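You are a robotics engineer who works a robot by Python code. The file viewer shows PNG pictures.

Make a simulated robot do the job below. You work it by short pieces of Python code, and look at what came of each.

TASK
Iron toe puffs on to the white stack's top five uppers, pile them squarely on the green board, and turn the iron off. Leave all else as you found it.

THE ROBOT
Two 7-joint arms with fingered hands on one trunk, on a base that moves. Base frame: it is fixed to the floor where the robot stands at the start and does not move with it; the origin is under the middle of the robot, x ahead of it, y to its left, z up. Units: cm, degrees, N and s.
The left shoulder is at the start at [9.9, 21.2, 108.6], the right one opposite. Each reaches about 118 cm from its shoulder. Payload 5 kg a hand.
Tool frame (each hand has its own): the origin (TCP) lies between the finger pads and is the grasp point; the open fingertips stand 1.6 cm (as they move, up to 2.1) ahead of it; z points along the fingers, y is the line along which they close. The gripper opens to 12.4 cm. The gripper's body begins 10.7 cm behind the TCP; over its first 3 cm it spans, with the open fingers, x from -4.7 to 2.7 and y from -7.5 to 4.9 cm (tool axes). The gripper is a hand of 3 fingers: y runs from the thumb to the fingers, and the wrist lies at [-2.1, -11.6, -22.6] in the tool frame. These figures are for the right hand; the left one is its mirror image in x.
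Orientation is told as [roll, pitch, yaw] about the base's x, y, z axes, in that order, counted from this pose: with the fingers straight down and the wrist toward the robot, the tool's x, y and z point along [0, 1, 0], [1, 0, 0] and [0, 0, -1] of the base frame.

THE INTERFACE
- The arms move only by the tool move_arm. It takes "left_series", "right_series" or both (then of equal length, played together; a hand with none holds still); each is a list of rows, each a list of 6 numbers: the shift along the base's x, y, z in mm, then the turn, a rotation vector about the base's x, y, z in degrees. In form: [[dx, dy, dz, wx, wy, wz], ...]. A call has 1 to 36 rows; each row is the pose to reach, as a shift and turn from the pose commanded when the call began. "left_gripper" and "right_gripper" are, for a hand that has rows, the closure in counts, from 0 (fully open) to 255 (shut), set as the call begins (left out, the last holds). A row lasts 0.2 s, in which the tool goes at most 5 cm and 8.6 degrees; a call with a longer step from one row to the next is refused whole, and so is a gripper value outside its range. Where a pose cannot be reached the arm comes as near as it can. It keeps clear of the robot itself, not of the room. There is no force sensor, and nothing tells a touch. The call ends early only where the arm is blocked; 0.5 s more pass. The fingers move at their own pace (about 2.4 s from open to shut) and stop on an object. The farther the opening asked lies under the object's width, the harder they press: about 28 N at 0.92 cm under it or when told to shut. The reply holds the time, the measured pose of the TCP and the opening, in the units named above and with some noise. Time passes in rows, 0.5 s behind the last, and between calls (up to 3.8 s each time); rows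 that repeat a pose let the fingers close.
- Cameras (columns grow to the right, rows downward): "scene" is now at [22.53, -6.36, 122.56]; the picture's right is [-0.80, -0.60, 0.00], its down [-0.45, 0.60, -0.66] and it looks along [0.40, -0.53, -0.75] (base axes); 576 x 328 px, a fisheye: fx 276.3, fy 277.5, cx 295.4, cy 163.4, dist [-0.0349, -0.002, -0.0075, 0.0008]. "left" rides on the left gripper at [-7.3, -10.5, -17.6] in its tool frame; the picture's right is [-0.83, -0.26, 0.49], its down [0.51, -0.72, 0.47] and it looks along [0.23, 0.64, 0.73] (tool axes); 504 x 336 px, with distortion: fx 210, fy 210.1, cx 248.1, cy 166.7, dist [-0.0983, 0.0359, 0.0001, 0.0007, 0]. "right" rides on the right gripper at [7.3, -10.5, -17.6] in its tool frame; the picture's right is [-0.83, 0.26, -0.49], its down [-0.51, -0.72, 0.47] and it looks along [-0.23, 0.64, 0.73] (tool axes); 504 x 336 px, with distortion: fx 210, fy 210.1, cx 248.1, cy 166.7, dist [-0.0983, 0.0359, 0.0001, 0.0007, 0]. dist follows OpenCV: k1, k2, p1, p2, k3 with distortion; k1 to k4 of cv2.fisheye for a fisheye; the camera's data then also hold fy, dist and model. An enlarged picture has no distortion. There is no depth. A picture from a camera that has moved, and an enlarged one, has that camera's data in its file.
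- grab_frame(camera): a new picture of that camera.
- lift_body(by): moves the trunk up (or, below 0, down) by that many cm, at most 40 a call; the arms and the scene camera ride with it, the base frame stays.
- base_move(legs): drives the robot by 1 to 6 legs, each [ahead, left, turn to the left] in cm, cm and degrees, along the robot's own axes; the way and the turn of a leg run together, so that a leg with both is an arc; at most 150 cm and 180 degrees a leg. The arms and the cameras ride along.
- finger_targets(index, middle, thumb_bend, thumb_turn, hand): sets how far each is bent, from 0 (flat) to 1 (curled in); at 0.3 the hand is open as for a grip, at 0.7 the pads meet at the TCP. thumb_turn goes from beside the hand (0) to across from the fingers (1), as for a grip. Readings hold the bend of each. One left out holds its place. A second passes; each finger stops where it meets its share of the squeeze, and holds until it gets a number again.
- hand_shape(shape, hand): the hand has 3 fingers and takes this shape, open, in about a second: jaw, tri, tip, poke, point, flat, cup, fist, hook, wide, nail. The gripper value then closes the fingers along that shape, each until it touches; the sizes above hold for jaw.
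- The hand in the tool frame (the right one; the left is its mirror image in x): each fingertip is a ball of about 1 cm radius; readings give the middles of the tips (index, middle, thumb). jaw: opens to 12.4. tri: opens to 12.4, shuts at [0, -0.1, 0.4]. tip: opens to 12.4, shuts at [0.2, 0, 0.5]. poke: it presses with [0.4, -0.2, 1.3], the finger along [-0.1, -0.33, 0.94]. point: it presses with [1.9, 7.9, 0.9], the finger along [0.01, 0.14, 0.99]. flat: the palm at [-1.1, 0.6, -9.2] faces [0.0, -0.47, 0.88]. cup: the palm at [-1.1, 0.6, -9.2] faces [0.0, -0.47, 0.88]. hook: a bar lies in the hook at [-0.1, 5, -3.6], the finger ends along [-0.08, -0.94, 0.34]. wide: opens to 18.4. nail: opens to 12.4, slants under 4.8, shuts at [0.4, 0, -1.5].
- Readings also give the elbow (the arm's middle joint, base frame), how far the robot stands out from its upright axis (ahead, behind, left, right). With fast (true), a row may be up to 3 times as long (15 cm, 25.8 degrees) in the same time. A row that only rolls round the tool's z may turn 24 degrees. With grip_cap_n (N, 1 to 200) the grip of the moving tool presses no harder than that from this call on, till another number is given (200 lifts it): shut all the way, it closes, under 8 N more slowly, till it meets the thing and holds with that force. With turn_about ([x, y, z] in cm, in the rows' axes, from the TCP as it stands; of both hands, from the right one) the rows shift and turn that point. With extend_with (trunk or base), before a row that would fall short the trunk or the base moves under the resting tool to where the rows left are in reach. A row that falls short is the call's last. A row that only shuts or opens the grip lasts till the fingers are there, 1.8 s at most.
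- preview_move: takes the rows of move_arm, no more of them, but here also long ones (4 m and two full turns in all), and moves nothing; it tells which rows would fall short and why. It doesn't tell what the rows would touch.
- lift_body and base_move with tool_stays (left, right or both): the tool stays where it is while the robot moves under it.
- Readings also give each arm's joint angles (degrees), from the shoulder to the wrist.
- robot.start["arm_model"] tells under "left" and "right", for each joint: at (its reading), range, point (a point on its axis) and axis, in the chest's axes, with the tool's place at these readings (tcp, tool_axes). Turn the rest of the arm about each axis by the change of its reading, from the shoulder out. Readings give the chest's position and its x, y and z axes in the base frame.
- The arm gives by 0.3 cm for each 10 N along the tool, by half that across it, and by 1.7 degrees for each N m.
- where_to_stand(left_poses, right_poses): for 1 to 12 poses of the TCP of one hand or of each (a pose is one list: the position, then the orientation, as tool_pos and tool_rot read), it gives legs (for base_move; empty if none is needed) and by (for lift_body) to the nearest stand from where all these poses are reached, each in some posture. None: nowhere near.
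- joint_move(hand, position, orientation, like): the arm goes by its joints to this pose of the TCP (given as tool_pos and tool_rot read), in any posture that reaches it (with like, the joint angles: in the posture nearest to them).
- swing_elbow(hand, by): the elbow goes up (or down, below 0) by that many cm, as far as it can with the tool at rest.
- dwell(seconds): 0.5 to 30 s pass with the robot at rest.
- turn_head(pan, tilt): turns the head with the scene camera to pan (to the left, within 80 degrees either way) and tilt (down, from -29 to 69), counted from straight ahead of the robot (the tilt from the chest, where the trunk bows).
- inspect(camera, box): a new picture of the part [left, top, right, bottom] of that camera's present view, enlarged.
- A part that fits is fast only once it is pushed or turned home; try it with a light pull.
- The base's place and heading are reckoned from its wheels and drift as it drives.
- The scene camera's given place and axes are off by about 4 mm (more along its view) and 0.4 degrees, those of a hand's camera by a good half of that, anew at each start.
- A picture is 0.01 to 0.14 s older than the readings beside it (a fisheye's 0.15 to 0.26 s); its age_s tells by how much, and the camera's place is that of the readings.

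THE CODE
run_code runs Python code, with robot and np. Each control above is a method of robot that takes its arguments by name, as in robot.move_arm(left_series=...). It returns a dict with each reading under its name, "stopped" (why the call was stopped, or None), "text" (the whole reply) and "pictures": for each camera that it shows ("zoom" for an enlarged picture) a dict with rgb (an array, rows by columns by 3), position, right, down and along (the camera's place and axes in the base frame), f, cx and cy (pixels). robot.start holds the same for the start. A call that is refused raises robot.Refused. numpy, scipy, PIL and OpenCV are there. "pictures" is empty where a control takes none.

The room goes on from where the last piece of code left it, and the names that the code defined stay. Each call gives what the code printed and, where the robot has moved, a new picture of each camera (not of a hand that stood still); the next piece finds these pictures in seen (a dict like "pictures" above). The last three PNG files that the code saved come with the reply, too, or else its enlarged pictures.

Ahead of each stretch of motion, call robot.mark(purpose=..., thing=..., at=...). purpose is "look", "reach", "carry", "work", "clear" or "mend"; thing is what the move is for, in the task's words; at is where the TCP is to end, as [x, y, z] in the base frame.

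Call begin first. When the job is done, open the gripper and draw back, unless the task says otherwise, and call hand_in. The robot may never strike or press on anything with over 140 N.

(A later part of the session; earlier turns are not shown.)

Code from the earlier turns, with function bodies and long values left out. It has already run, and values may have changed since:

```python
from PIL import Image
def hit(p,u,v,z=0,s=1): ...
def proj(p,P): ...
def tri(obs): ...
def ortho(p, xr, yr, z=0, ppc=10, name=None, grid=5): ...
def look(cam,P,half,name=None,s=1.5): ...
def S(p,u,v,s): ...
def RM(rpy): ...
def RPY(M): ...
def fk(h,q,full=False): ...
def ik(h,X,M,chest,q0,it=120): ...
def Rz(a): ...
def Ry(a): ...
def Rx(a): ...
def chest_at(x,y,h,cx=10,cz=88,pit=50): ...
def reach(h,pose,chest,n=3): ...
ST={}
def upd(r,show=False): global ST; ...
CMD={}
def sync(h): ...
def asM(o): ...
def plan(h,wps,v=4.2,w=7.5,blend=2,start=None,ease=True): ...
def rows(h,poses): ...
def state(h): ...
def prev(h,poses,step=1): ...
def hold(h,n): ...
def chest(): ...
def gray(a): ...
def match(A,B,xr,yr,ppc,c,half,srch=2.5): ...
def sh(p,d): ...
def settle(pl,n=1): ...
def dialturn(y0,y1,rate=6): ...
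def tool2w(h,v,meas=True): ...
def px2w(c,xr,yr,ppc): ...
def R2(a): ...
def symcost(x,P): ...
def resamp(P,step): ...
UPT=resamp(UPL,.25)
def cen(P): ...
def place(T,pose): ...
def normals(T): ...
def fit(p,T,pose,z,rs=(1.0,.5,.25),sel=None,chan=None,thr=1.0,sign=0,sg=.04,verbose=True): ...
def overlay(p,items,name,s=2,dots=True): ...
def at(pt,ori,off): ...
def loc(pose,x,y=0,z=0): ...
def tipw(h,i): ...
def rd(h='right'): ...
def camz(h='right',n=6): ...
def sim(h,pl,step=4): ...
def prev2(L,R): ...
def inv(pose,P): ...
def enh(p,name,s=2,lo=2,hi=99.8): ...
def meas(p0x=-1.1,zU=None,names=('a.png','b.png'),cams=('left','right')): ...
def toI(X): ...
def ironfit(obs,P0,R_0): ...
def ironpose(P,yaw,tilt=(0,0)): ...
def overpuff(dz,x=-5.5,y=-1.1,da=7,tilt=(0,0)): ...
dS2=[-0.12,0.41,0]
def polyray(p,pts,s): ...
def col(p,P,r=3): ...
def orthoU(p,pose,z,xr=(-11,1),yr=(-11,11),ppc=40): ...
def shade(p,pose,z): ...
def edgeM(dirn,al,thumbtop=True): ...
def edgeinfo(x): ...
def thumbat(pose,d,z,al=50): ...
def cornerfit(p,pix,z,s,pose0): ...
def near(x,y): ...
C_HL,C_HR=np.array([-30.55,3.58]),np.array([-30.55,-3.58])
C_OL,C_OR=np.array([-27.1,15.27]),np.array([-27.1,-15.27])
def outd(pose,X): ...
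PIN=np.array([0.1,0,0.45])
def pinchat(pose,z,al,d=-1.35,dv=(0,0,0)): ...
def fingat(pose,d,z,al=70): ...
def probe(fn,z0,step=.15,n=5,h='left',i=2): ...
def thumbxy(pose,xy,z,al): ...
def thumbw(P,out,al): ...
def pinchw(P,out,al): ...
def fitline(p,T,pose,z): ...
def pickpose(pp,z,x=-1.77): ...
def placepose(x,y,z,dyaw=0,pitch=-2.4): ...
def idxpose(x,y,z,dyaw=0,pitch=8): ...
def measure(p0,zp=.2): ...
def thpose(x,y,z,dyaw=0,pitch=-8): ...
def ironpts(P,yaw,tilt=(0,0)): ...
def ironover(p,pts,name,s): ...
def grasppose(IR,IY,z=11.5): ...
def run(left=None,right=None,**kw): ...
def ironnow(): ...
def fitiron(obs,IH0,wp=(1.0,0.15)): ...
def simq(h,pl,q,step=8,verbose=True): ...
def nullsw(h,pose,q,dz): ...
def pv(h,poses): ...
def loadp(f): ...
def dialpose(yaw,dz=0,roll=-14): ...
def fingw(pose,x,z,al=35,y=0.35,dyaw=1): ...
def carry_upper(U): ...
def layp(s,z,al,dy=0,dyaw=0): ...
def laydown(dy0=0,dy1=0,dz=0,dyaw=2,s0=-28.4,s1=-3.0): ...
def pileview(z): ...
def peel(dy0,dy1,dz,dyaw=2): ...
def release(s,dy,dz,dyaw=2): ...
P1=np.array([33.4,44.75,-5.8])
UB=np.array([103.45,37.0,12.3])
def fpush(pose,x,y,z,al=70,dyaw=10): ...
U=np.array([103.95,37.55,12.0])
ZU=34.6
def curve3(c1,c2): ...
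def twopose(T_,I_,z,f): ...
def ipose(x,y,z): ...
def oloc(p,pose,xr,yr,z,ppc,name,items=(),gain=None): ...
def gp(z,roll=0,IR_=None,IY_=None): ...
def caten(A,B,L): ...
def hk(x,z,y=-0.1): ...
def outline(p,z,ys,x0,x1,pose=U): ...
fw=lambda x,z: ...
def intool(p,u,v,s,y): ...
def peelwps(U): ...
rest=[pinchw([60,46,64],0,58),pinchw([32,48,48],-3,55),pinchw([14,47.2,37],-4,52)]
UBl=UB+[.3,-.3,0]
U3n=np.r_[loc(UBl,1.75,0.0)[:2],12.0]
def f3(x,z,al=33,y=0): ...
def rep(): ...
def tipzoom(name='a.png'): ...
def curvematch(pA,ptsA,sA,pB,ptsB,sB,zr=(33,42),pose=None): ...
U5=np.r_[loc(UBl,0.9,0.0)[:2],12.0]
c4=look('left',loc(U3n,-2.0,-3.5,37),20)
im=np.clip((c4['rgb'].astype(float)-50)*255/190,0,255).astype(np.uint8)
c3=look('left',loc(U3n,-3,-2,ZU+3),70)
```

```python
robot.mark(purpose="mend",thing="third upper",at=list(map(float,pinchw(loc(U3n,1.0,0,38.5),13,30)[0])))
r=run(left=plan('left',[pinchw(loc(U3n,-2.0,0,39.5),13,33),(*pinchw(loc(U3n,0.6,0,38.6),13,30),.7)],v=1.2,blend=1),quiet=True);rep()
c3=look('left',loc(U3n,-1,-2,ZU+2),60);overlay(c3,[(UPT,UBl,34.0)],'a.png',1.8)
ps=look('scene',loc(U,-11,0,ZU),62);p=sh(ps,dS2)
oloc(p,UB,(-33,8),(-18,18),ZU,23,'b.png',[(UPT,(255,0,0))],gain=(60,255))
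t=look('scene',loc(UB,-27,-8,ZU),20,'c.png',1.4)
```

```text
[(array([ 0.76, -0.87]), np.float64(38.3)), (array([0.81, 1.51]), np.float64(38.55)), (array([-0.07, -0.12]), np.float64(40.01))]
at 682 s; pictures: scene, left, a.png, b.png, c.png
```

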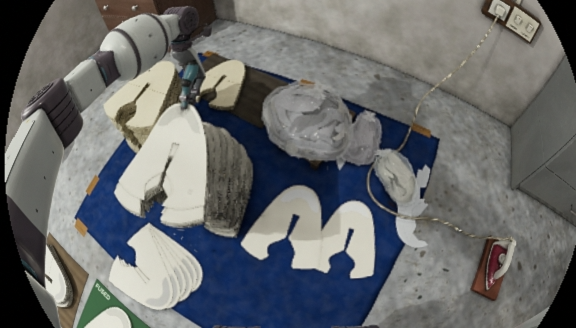

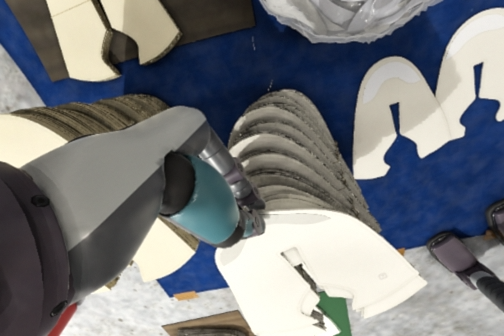

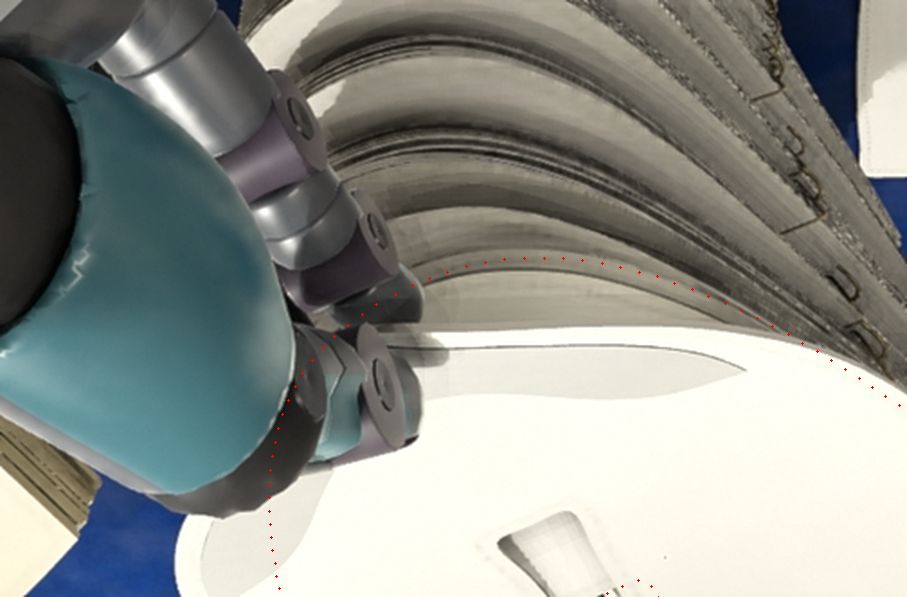

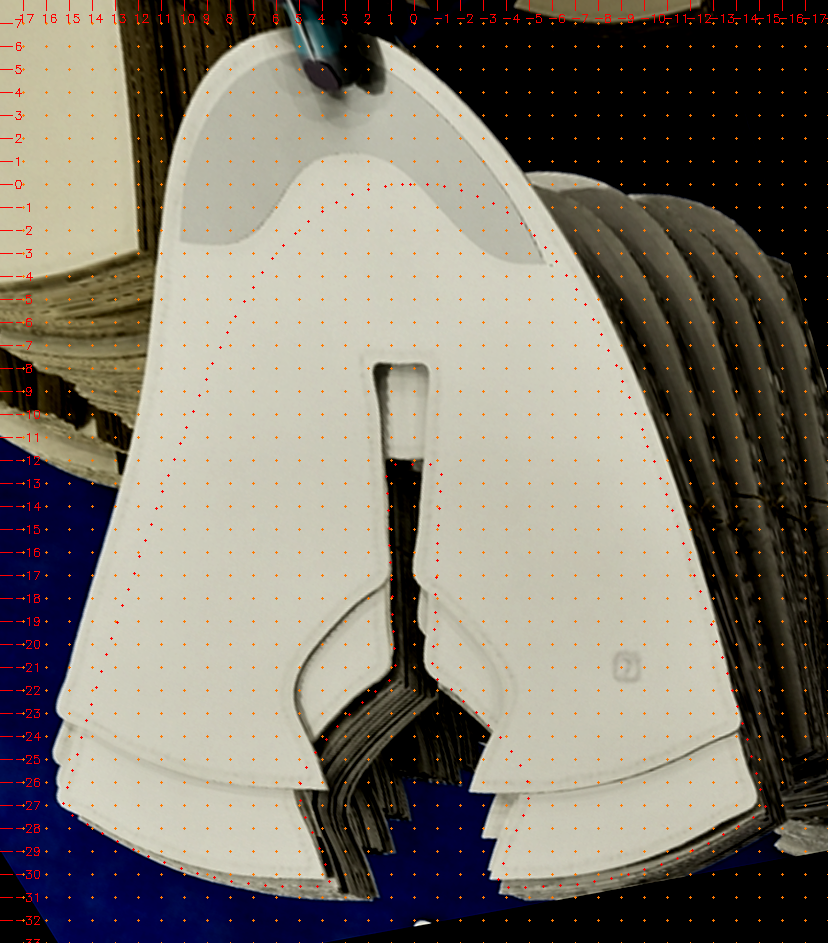

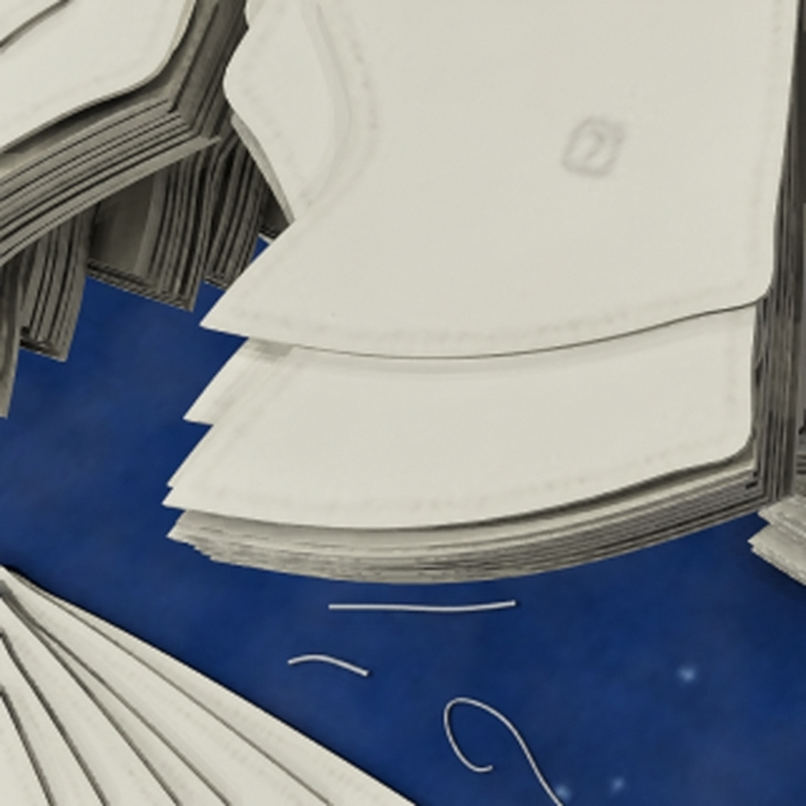

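```python
U3m=np.r_[loc(UBl,4.3,0.4)[:2],12.0]
robot.mark(purpose="carry",thing="third upper",at=[31.6,45.2,3.7])
pl=plan('left',peelwps(U3m)+rest,v=4.2);ok,rr=pv('left',pl);print(ok,len(pl))
assert ok
r=run(left=pl,quiet=True);print(rd('left'))
pL=look('left',[15,45,5],110,'a.png',1.5)
ps=look('scene',loc(U,-13,0,ZU),62);p=sh(ps,dS2)
oloc(p,UB,(-34,6),(-18,18),34.4,23,'b.png',[(UPT,(255,0,0))],gain=(60,255))
c=look('left',tipw('left',2),40,'c.png',1.6)
```

```text
True 35
tcp [14.41, 46.98, 37.32] cmdz 37.35 rot [0.0, 37.5, -4.1] | idx [14.28 46.22 36.7 ] th [12.92 47.08 37.96] | tips [-0.77, 0.32, 0.54] [-0.01, -1.57, 0.4] w 0.00
at 693 s; pictures: scene, left, a.png, b.png, c.png
```

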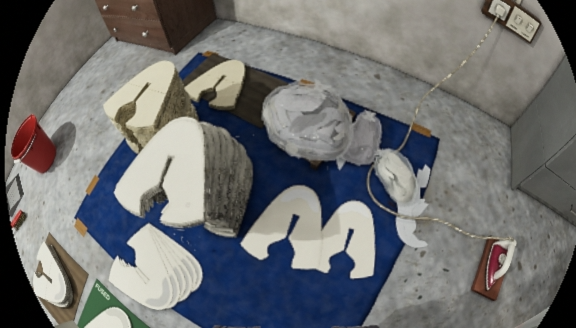

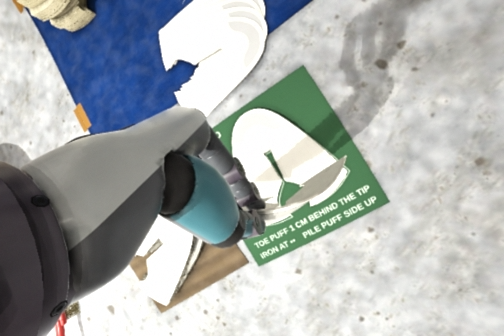

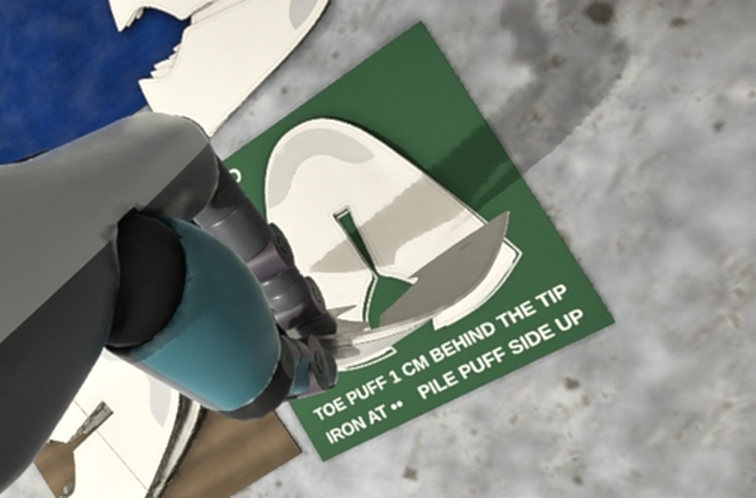

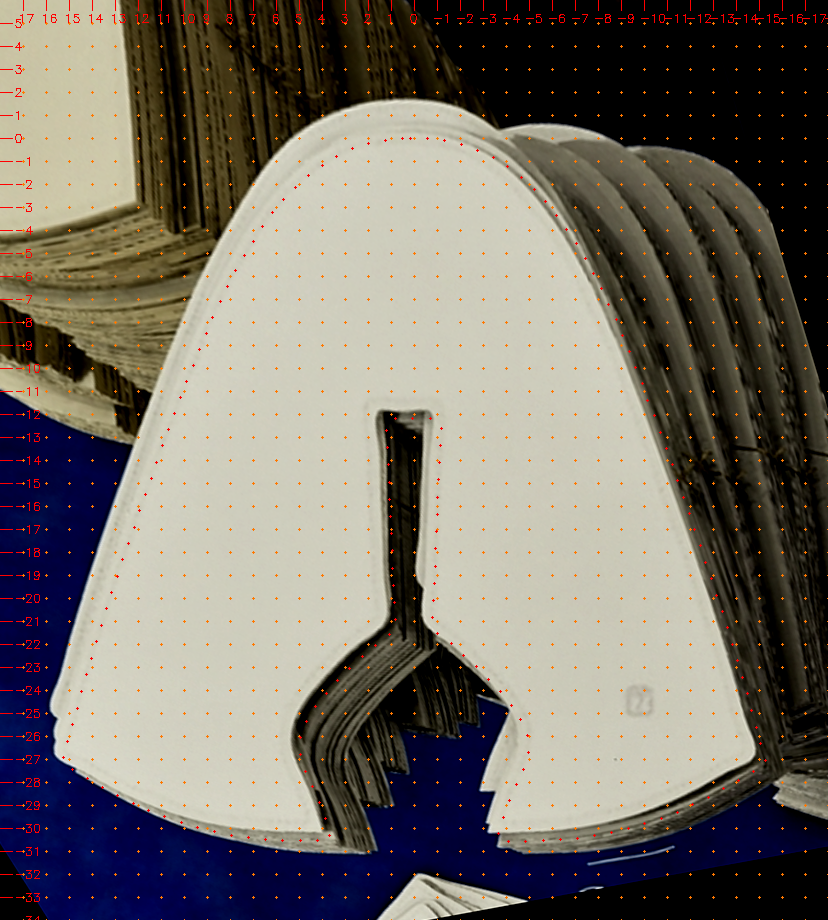

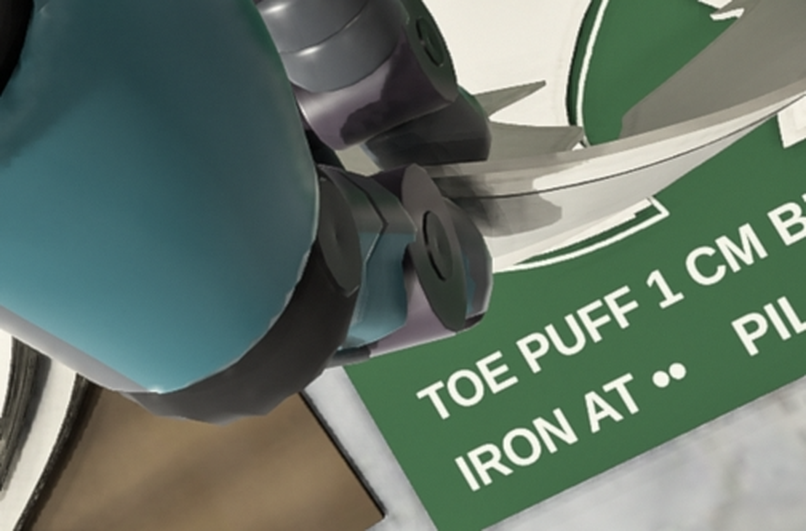

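```python
pin=tool2w('left',PIN)[0];print('pin',pin,inv(P1,pin[None]),PIN,C_OL,C_HL,C_HR,C_OR)
c5=look('left',[13,42,8],45,'a.png',1.8)
for z in (11.5,12.5): print('outer R',z,inv(P1,hit(pL,508,212,z,1.5)[None]))
for z in (8,9): print(z,'inner R',inv(P1,hit(c,622,137,z,1.6)[None]),'inner L',inv(P1,hit(c,583,127,z,1.6)[None]))
overlay(pL,[(UPT,P1,.8)],'b.png',1.7)
```

```text
pin [14.14 47.1  36.96] [[-19.39   0.39]] [0.1  0.   0.45] [-27.1   15.27] [-30.55   3.58] [-30.55  -3.58] [-27.1  -15.27]
outer R 11.5 [[-21.18 -15.16]]
outer R 12.5 [[-21.08 -14.98]]
8 inner R [[-26.15   1.46]] inner L [[-25.19   2.55]]
9 inner R [[-25.96   1.29]] inner L [[-25.02   2.36]]
at 696 s; pictures: a.png, b.png
```

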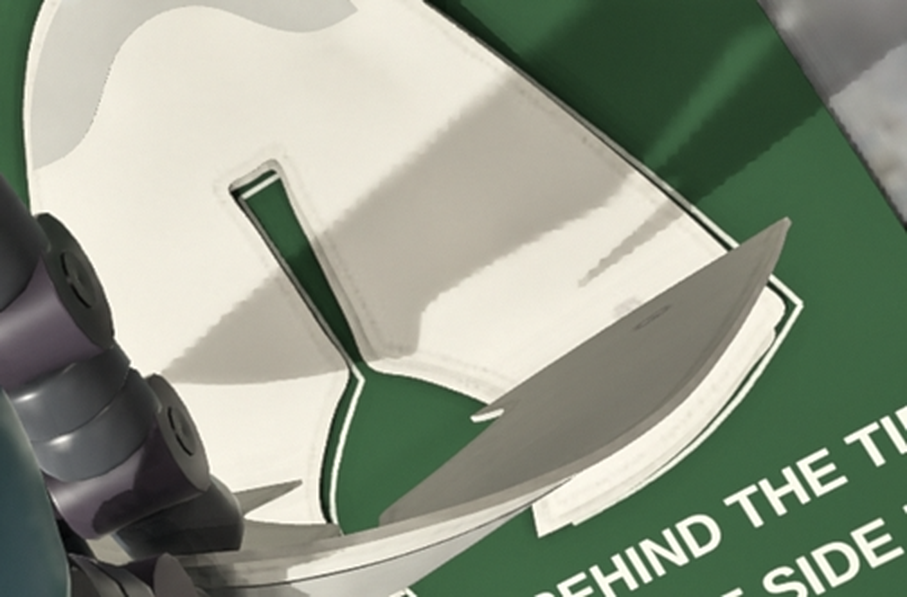

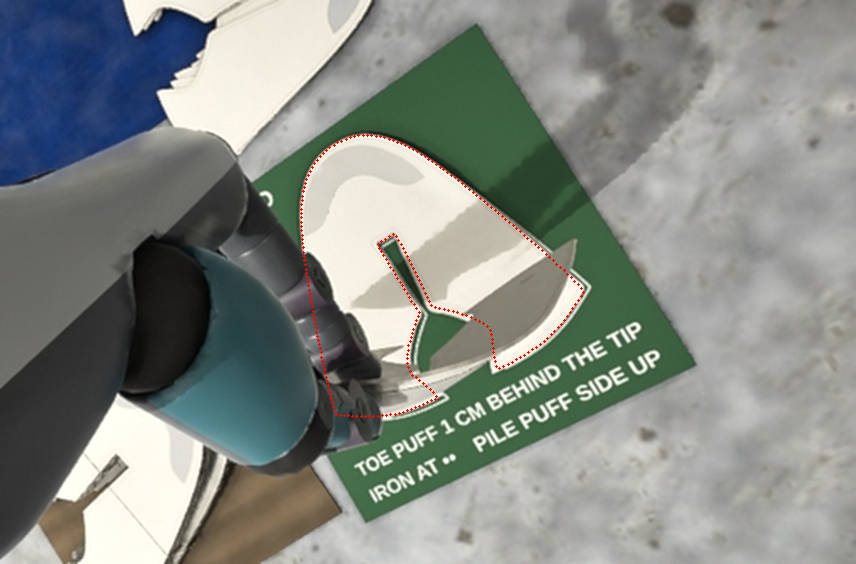

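```python
c5=look('left',[13,42,8],45,'a.png',1.8)
for z in (7.5,8.3,9): 
    R_=inv(P1,hit(c5,472,416,z,1.8)[None])[0];L_=inv(P1,hit(c5,302,481,z,1.8)[None])[0];print(z,R_,L_,(R_+L_)/2,np.linalg.norm(R_-L_))
for z in (11,12): print(z,inv(P1,hit(c5,788,219,z,1.8)[None]))
```

```text
7.5 [-24.25  -3.48] [-23.55   3.14] [-23.9   -0.17] 6.651203560798961
8.3 [-24.13  -3.53] [-23.44   2.98] [-23.78  -0.28] 6.545123759191325
9 [-24.02  -3.58] [-23.34   2.83] [-23.68  -0.37] 6.45230393278464
11 [[-22.71 -15.33]]
12 [[-22.58 -15.15]]
at 696 s; pictures: a.png
```

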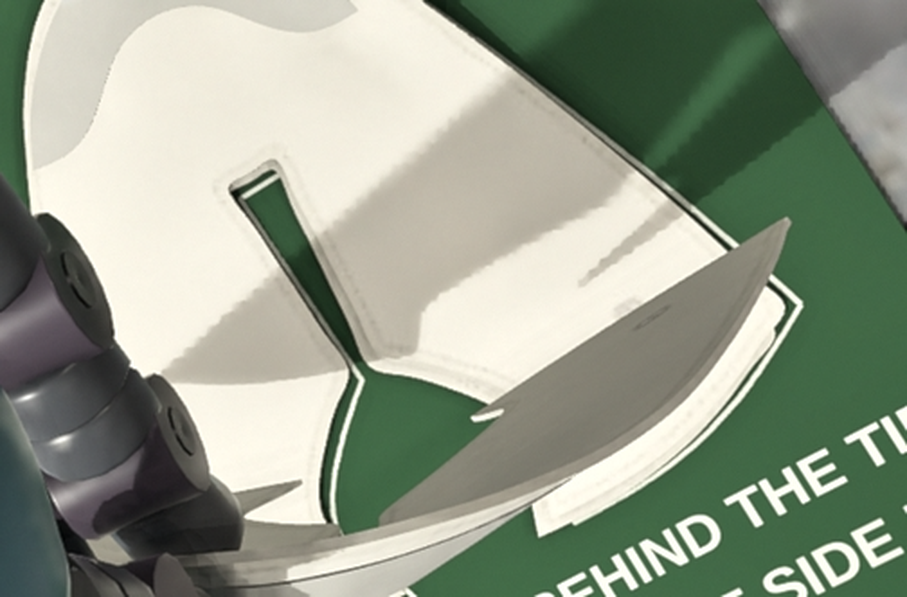

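```python
r=laydown(.45,0.1,.5,s1=-2.4)
pL=pileview(1.0)
oloc(pL,P1,(-34,3),(-18,18),1.0,24,'a.png',[(UPT,(255,0,0))],gain=(60,255))
```

```text
left t 701.5 pos [31.27, 44.83, 3.58] rot [0.5, 60.8, -3.3] | cmd [31.41 44.97  3.72] [-0.  61.  -3.8] | w 0.0 tips [[-0.77, 0.32, 0.54], [1.62, 0.0, 0.43], [-0.01, -1.57, 0.4]] q [82.5, 68.9, -123.2, 78.4, 67.1, -29.6, 9.0] elb [42.09, 45.7, 68.79]
at 702 s; pictures: scene, left, b.png, a.png
```

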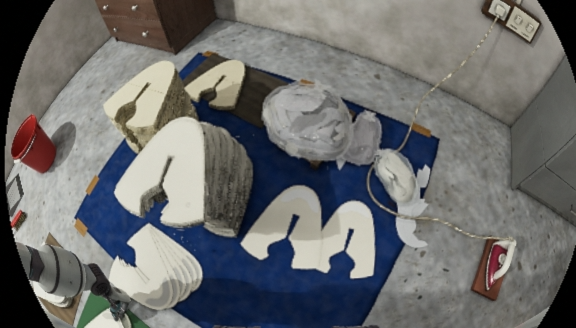

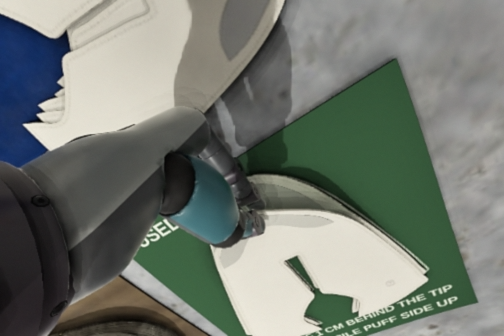

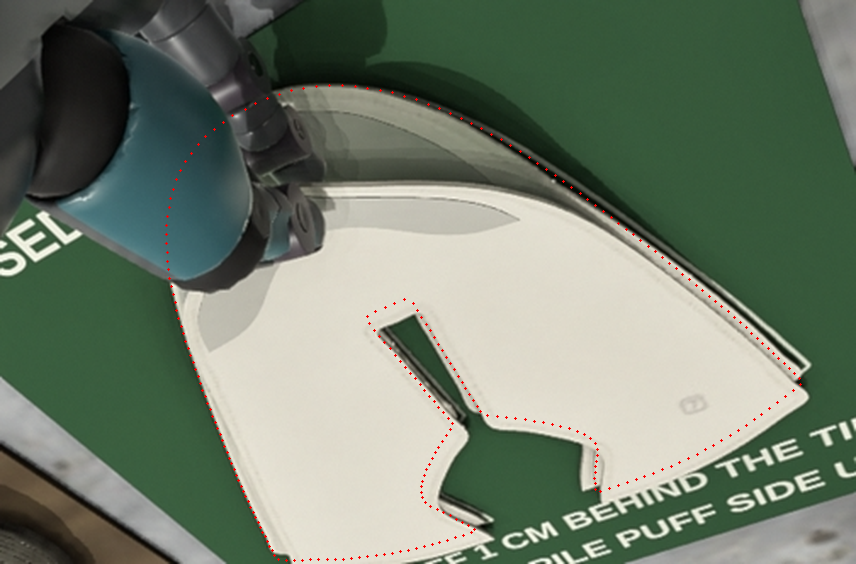

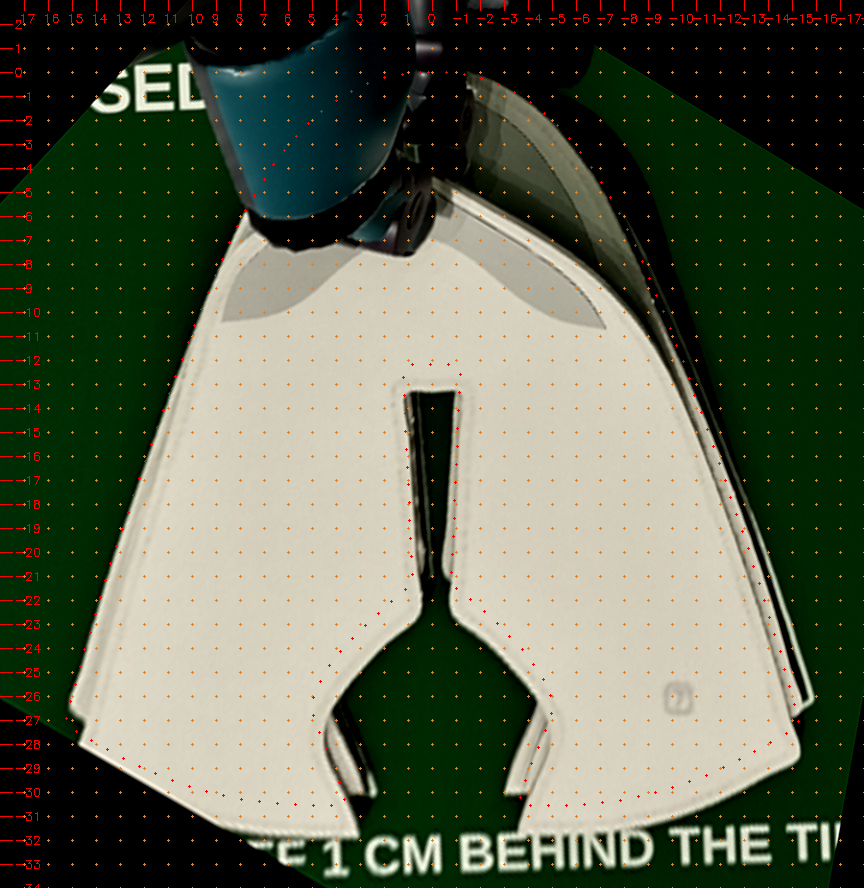

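```python
def release(s,dy,dz,dyaw=2):
    r=run(left=plan('left',[layp(s,3.0+dz,29,dy,dyaw)],v=.4,blend=1),quiet=True)
    robot.mark(purpose="clear",thing="upper",at=list(map(float,layp(2,22,52)[0])))
    r=upd(robot.finger_targets(thumb_bend=0.55,hand='left'))
    wps=[(*layp(s+3.1,3.2+dz,29,dy,dyaw),1.2),layp(s+5.5,8,35,dy,dyaw),layp(2,22,52,dy,dyaw)]
    return run(left=plan('left',wps,v=3,blend=1.5),quiet=True)
r=release(-1.0,.15,.3)
pL=pileview(1.0)
oloc(pL,P1,(-34,3),(-18,18),1.0,24,'a.png',[(UPT,(255,0,0))],gain=(60,255))
c=look('left',loc(P1,-3,0,1),45,'c.png',1.6)
```

```text
at 707 s; pictures: scene, left, b.png, a.png, c.png
```

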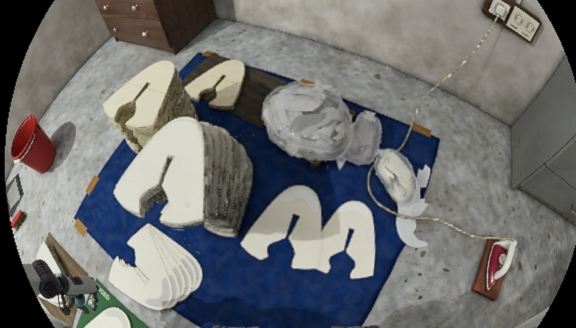

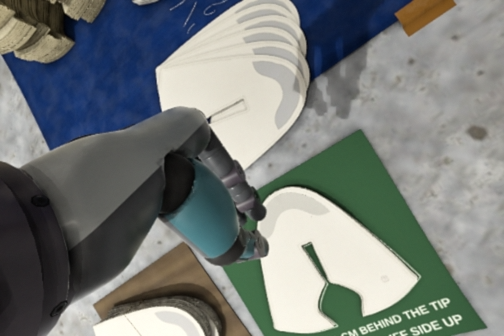

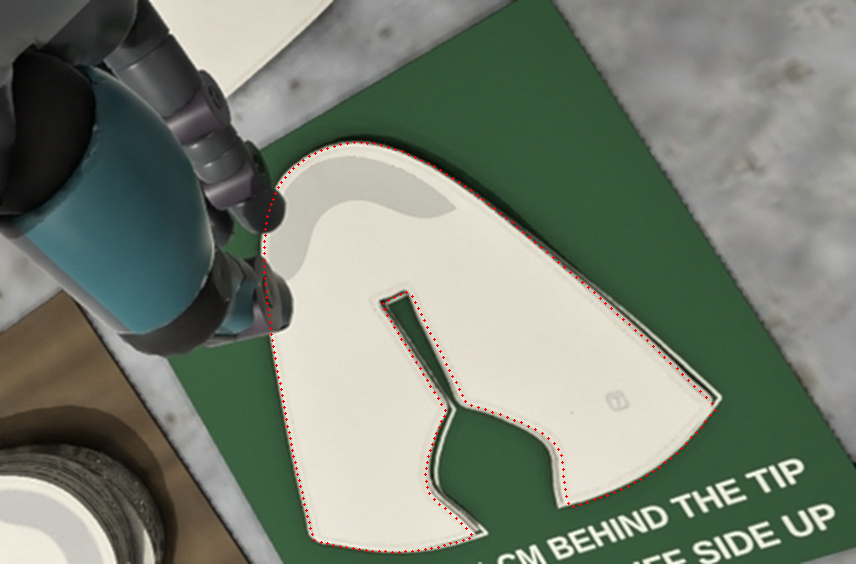

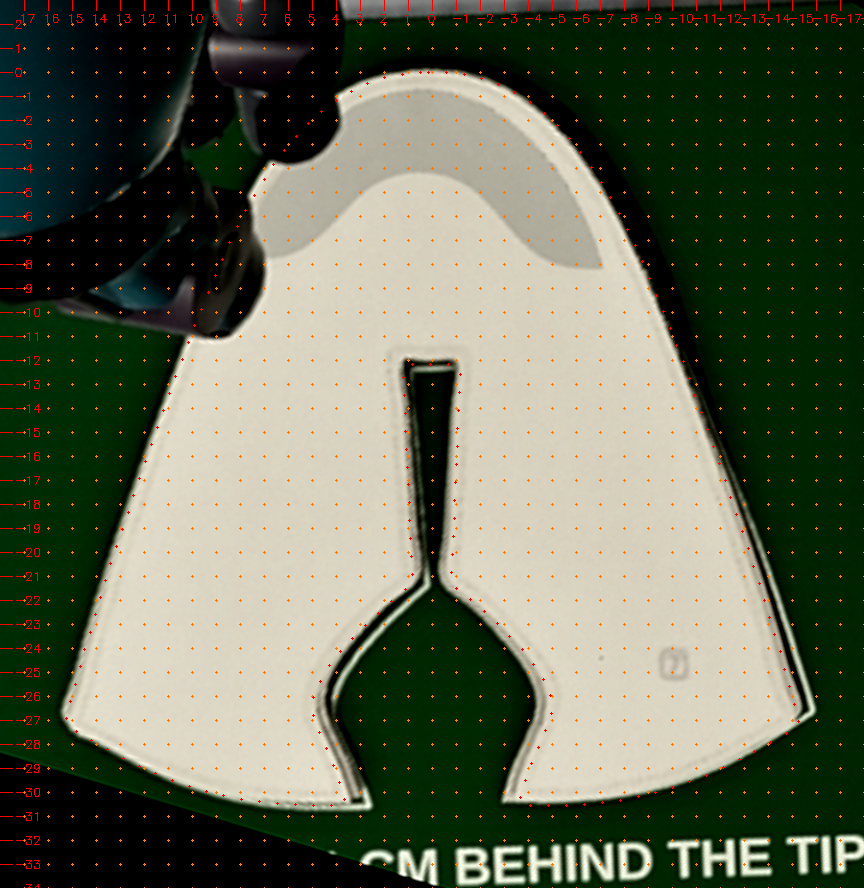

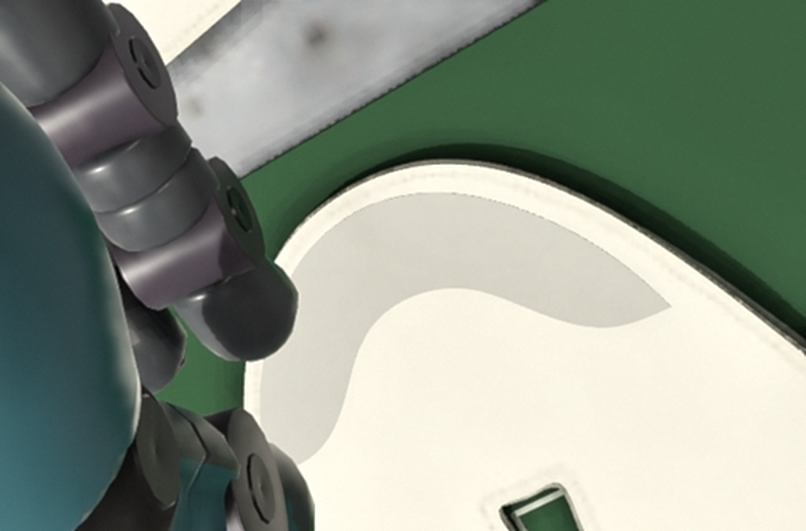

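```python
pz=look('right',[45,-86,1],85,'a.png',1.7);ortho(pz,(36,54),(-96,-77),z=.6,ppc=45,name='b.png',grid=1)
ps=look('scene',loc(UB,-13,0,34.4),62);p=sh(ps,dS2)
ZU=34.43
u4=fit(p,UPT,np.r_[loc(UB,.25,.4)[:2],12.3],ZU,rs=(.4,.25,.15),sel=(UPT[:,0]<-10));print(u4,inv(UB,u4[None]))
oloc(p,u4,(-16,4),(-12,12),ZU,36,'c.png',[(UPT,(255,0,0))],gain=(130,230))
print(rd())
```

```text
fit [103.67  37.5   12.41] n 413 / 413 inl 251 med 0.059
[103.67  37.5   12.41] [[0.32 0.44]]
tcp [50.88, -83.14, 12.81] cmdz 13.00 rot [0.0, 0.1, 27.7] | idx [ 53.16 -81.47  14.27] th [ 48.25 -84.22  14.47] | tips [0.42, 2.79, -1.46] [0.27, -2.83, -1.66] w 3.54
at 707 s; pictures: a.png, b.png, c.png
```

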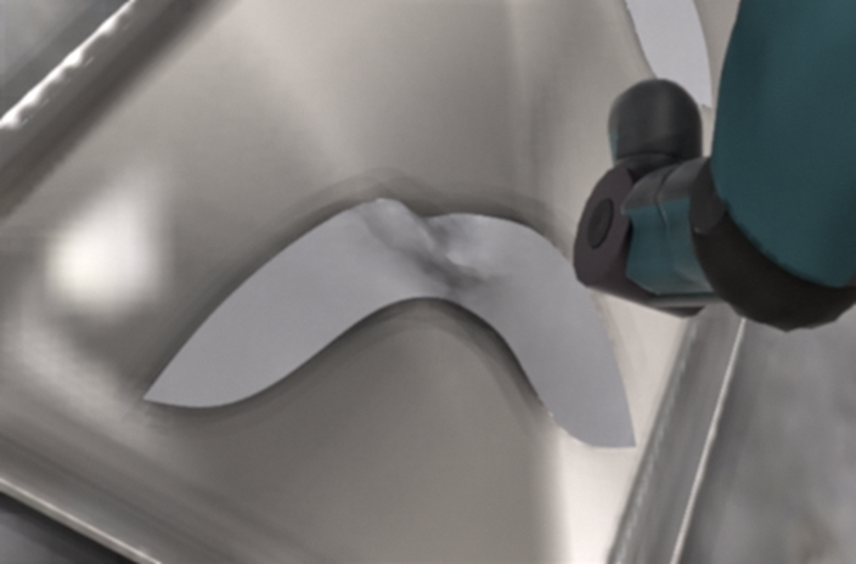

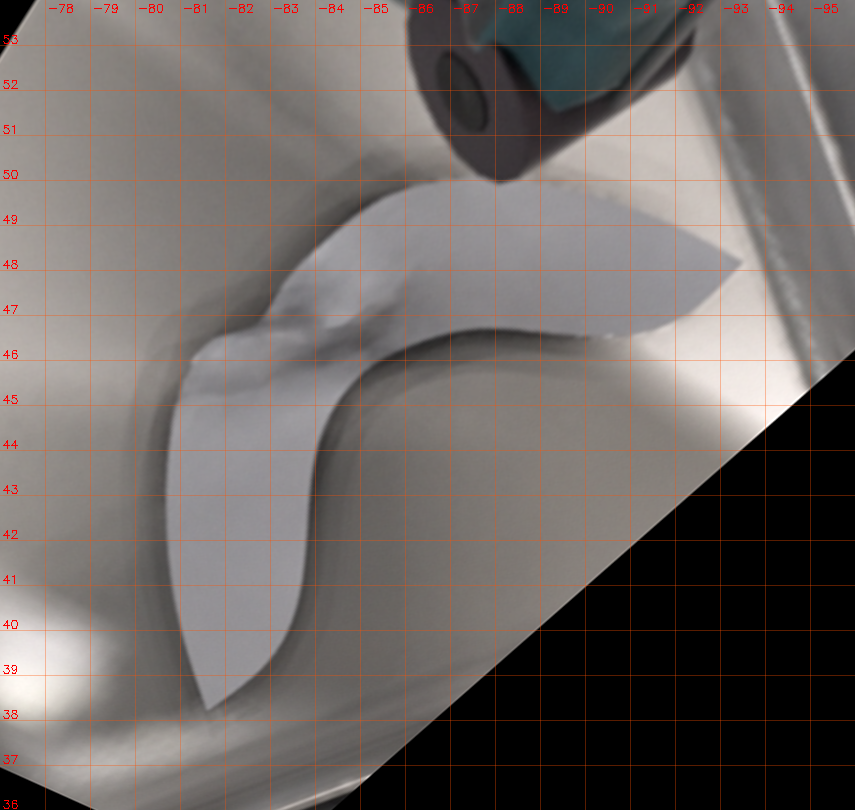

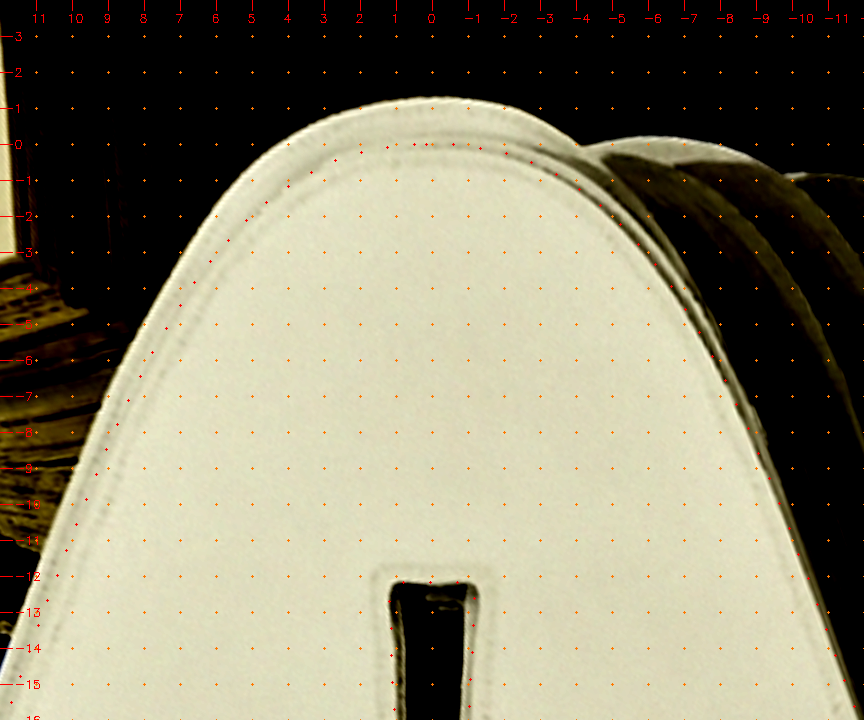

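```python
U=u4.copy();hd=40
pp=np.r_[np.array([46.85,-84.3])+1.77*np.array([np.cos(np.radians(hd)),np.sin(np.radians(hd))]),hd]
pk=plan('right',[pickpose(pp,4.0),(*pickpose(pp,2.2),1.0),(*pickpose(pp,1.15),.35)],v=2.5,blend=1)
print(pv('right',pk)[0])
P,M=pk[-1]
for nm,w in {'a':[([60,-76,15],[0,-2.4,45]),([92,-56,24],[0,-2.4,32]),([108,-22,36],[0,-2.4,20]),([105,14,43],[0,-2.4,8])],
          'b':[([62,-78,15],[0,-2.4,40]),([98,-62,22],[0,-2.4,30]),([114,-22,34],[0,-2.4,18]),([107,14,43],[0,-2.4,6])],
          'c':[([62,-78,15],[0,-2.4,30]),([98,-62,22],[0,-2.4,10]),([114,-22,34],[0,-2.4,0]),([107,14,43],[0,-2.4,0])]}.items():
    pl=pk+plan('right',[(P+[0,0,5],M)]+w+[placepose(-4.5,0,ZU+10,-16),placepose(-1,0,ZU+1.3,-16)],v=4.6,start=pk[-1])
    ok,rr=pv('right',pl);print(nm,ok,rr['text'][:250]);simq('right',pl,np.array(ST['right_joint angles']),8)
```

```text
True
a True every row is in reach
right fingertips at the last pose, as now bent (base frame): [[105.4, 37.2, 35.6], [101.9, 35.7, 39.7], [99.8, 37.5, 35.6]]
   0 [ -17.    4.   52.   73.  114.  -62. -119.] 0.0 [ 30.04 -59.17  63.41]
   8 [  -2.   16.   50.   35.  114.  -74. -146.] 0.02 [ 42.06 -63.88  54.39]
   16 [ -19.    6.   47.   87.  108.  -61. -116.] 0.0 [ 30.18 -60.52  64.56]
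   24 [-12.  16.  35. 120.  69. -43. -48.] 0.0 [ 37.74 -65.74  60.08]
   32 [ 25.   4.  12. 136.  13. -75.  -5.] 0.0 [ 54.24 -46.59  40.63]
   40 [ 47. -19. -22. 119. -35. -87.  19.] 0.0 [ 62.58 -20.63  41.23]
   48 [  84.  -21.  -57.   69.  -19. -101.   80.] 0.0 [83.95 -8.12 52.36]
   50 [ 84. -21. -57.  63. -19. -95.  82.] 0.0 [83.9  -8.12 52.33]
b True every row is in reach
right fingertips at the last pose, as now bent (base frame): [[105.4, 37.2, 35.6], [101.9, 35.7, 39.7], [99.8, 37.5, 35.6]]
   0 [ -17.    4.   52.   73.  114.  -62. -119.] 0.0 [ 30.04 -59.17  63.41]
   8 [  -2.   16.   50.   35.  114.  -74. -146.] 0.02 [ 42.06 -63.88  54.39]
   16 [ -18.    7.   48.   84.  109.  -60. -113.] 0.0 [ 31.13 -61.21  63.77]
   24 [-10.  24.  36. 110.  77. -40. -51.] 0.0 [ 42.47 -70.01  60.42]
   32 [ 23.  16.  15. 128.  22. -67.  -1.] 0.0 [ 56.93 -55.82  42.93]
   40 [ 47.  -9. -16. 122. -24. -87.  18.] 0.0 [ 66.58 -28.06  39.04]
   48 [  77.  -21.  -50.   82.  -29. -105.   68.] 0.0 [ 80.44 -10.08  49.2 ]
   52 [ 83. -21. -57.  63. -19. -95.  82.] 0.0 [83.85 -8.11 52.31]
c True every row is in reach
right fingertips at the last pose, as now bent (base frame): [[105.4, 37.2, 35.6], [101.9, 35.7, 39.7], [99.8, 37.5, 35.6]]
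   0 [ -17.    4.   52.   73.  114.  -62. -119.] 0.0 [ 30.04 -59.17  63.41]
   8 [  -2.   16.   50.   35.  114.  -74. -146.] 0.02 [ 42.06 -63.88  54.39]
   16 [ -18.    5.   49.   86.  110.  -56. -108.] 0.0 [ 30.06 -59.41  63.62]
   24 [ -8.  16.  37. 115.  57. -37. -26.] 0.0 [ 39.32 -64.71  57.44]
   32 [ 26.   0.  18. 130.   4. -71.   5.] 0.0 [ 54.08 -43.46  40.13]
   40 [ 46. -19. -13. 120. -37. -85.  21.] 0.0 [ 62.17 -21.36  41.  ]
   48 [  77.  -21.  -51.   81.  -28. -105.   69.] 0.0 [80.67 -9.97 49.38]
   52 [ 83. -21. -57.  63. -19. -95.  82.] 0.0 [83.86 -8.11 52.32]
at 707 s; pictures: scene
```

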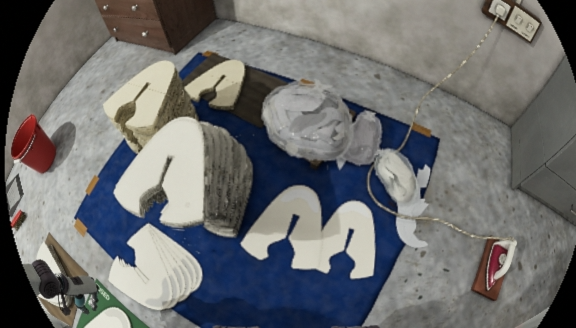

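```python
robot.mark(purpose="reach",thing="toe puff",at=list(map(float,pk[-1][0])))
Lw=plan('left',[([68,58,50],[0,0,20])],v=4.2);assert pv('left',Lw)[0];print(len(Lw),len(pk))
r=run(left=Lw,right=pk,lg=0,quiet=True);print(rd())
b=look('right',[46.8,-84.3,1],80,'b.png',1.6)
zt=(tipw('right',0)[2]+tipw('right',2)[2])/2
if zt<1.45:
    r=run(right=[pk[-1]]*5,rg=255,grip_cap_n=5,quiet=True);print(rd())
a=look('right',[46.8,-84.3,1],90,'a.png',1.6)
```

```text
13 11
tcp [46.84, -84.54, -0.17] cmdz -0.35 rot [0.2, -2.2, 39.6] | idx [ 48.63 -82.58   1.52] th [ 44.53 -86.13   1.44] | tips [0.37, 2.69, -1.59] [0.25, -2.73, -1.72] w 3.64
at 710 s; pictures: scene, right, left, b.png, a.png
```

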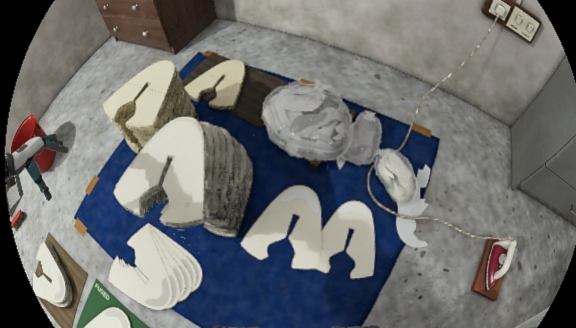

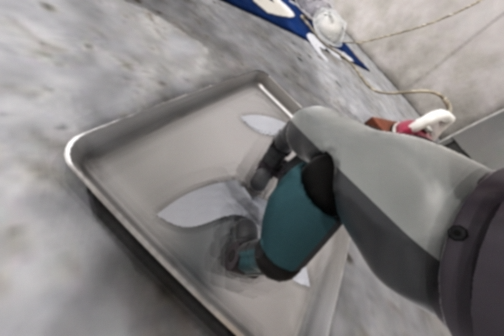

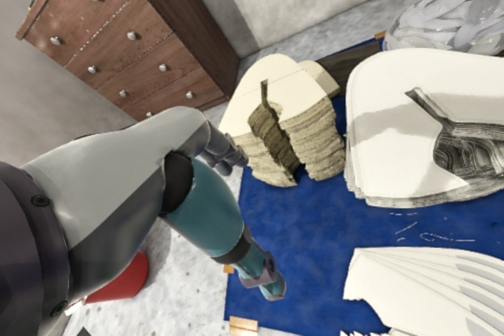

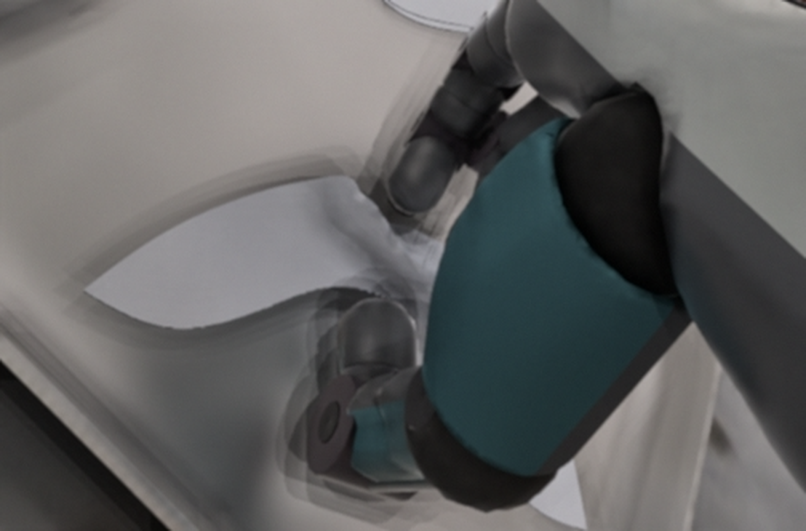

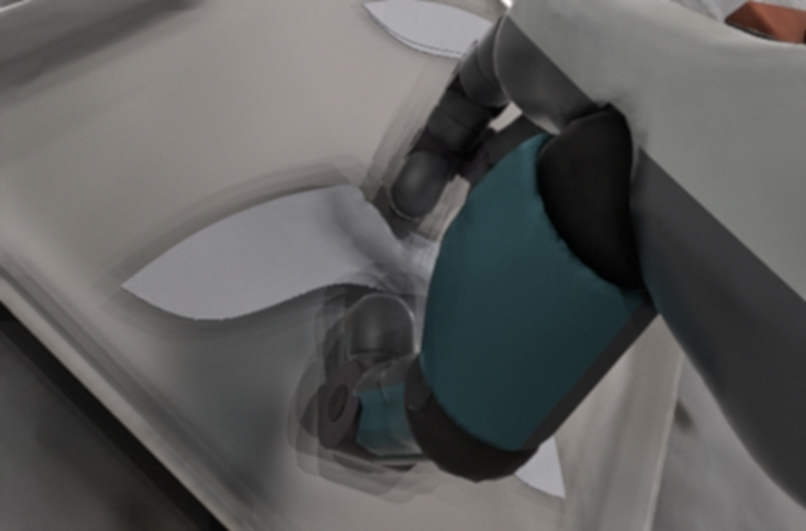

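```python
r=run(right=[pk[-1]]*5,rg=255,grip_cap_n=5,quiet=True);print(rd())
if ST['right_gripper_width']>0.5:
    r=run(right=[pickpose(pp,1.35)]*3,quiet=True);print(rd())
a=look('right',[46.8,-84.3,1],90,'b.png',1.6)
if ST['right_gripper_width']<0.6:
    robot.mark(purpose="carry",thing="toe puff",at=list(map(float,placepose(-1,0,ZU+1.3)[0])))
    P,M=CMD['right']
    r=run(right=plan('right',[(P+[0,0,2.5],M,.8),(P+[.8,0.6,6],M,1.4),(np.array([53,-80,12.5]),RM([0,-2.4,42]),2.2)],v=2,blend=1),quiet=True);print(rd())
    b=look('right',tipw('right',0)-[0,0,4],150,'a.png',1.7)
```

```text
tcp [46.78, -84.64, -0.1] cmdz -0.35 rot [0.2, -2.2, 39.6] | idx [ 47.13 -83.61   1.35] th [ 45.2  -85.54   1.54] | tips [0.57, 0.98, -1.41] [0.32, -1.73, -1.71] w 0.86
tcp [46.81, -84.63, -0.06] cmdz -0.15 rot [0.1, -2.4, 39.7] | idx [ 46.8  -83.72   1.49] th [ 45.53 -85.32   1.58] | tips [0.71, 0.64, -1.52] [0.29, -1.36, -1.7] w 0.01
tcp [52.83, -79.84, 12.31] cmdz 12.50 rot [0.1, -2.6, 41.6] | idx [ 52.74 -78.93  13.73] th [ 51.47 -80.62  13.85] | tips [0.74, 0.6, -1.39] [0.32, -1.46, -1.61] w 0.01
at 715 s; pictures: scene, right, b.png, a.png
```

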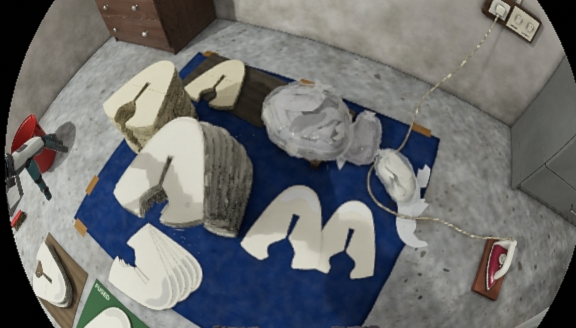

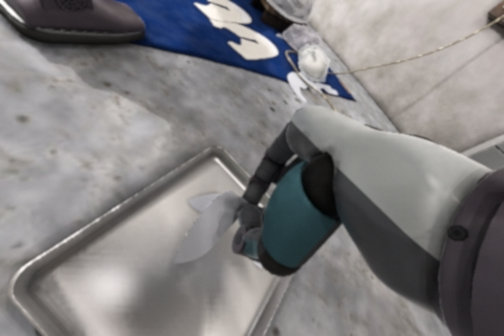

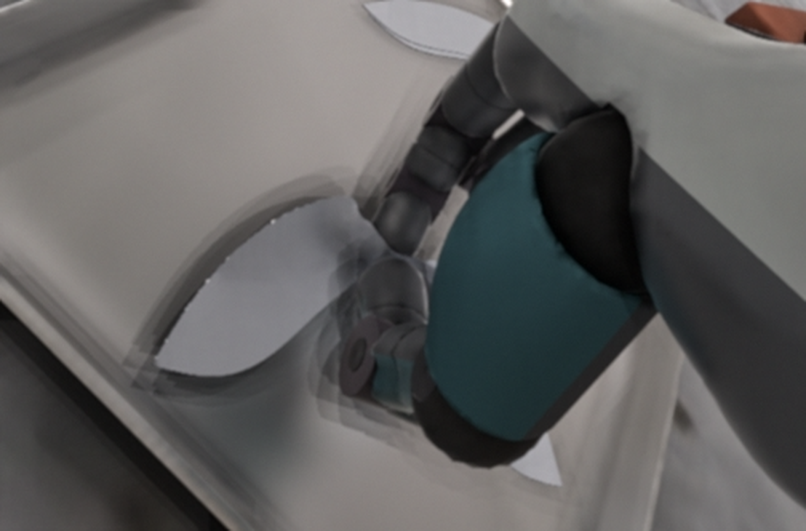

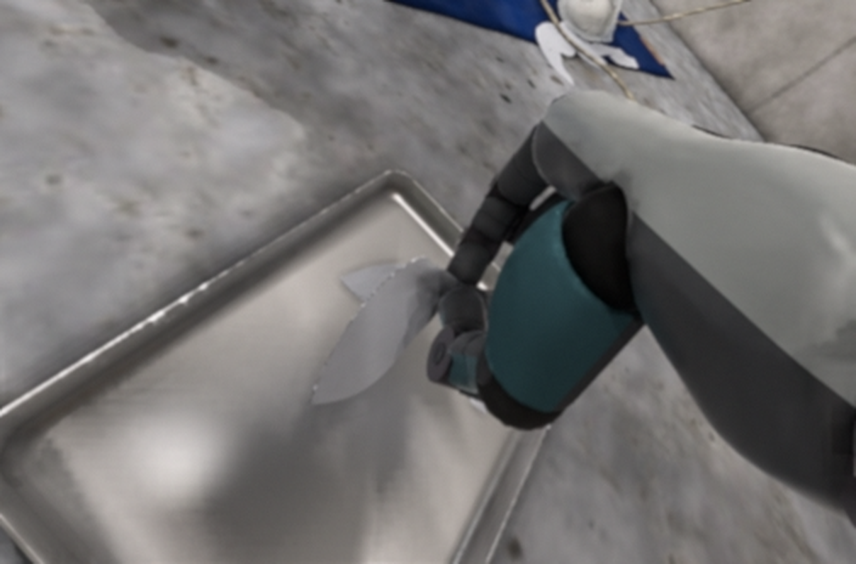

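```python
wps=[([66,-74,17],[0,-2.4,40]),([93,-56,24],[0,-2.4,30]),([108,-22,36],[0,-2.4,18]),([104,14,44],[0,-2.4,4]),placepose(-3.5,1,ZU+9,-18)]
pl=plan('right',wps,v=4.6)
ok,rr=pv('right',pl+plan('right',[placepose(-1,0,ZU+1.3,-20)],start=pl[-1]));print(ok,len(pl),rr['text'][:200])
if ok:
    r=run(right=pl,quiet=True);print(rd(),ST['right_joint angles'])
    a=look('left',loc(U,-4,-1,ZU+6),60,'a.png',1.5)
    b=look('right',loc(U,-6,2,ZU+4),110,'b.png',1.5)
```

```text
True 35 every row is in reach
right fingertips at the last pose, as now bent (base frame): [[103.3, 37.6, 35.4], [101.8, 35.8, 40.8], [101.2, 37.5, 35.5]]
tcp [99.93, 37.38, 41.49] cmdz 41.93 rot [0.1, -2.8, -5.7] | idx [100.53  38.06  42.91] th [98.63 37.84 43.02] | tips [0.74, 0.6, -1.39] [0.33, -1.26, -1.59] w 0.01 [99.1, -16.9, -75.1, 69.0, 6.8, -106.5, 97.4]
at 723 s; pictures: scene, right, a.png, b.png
```

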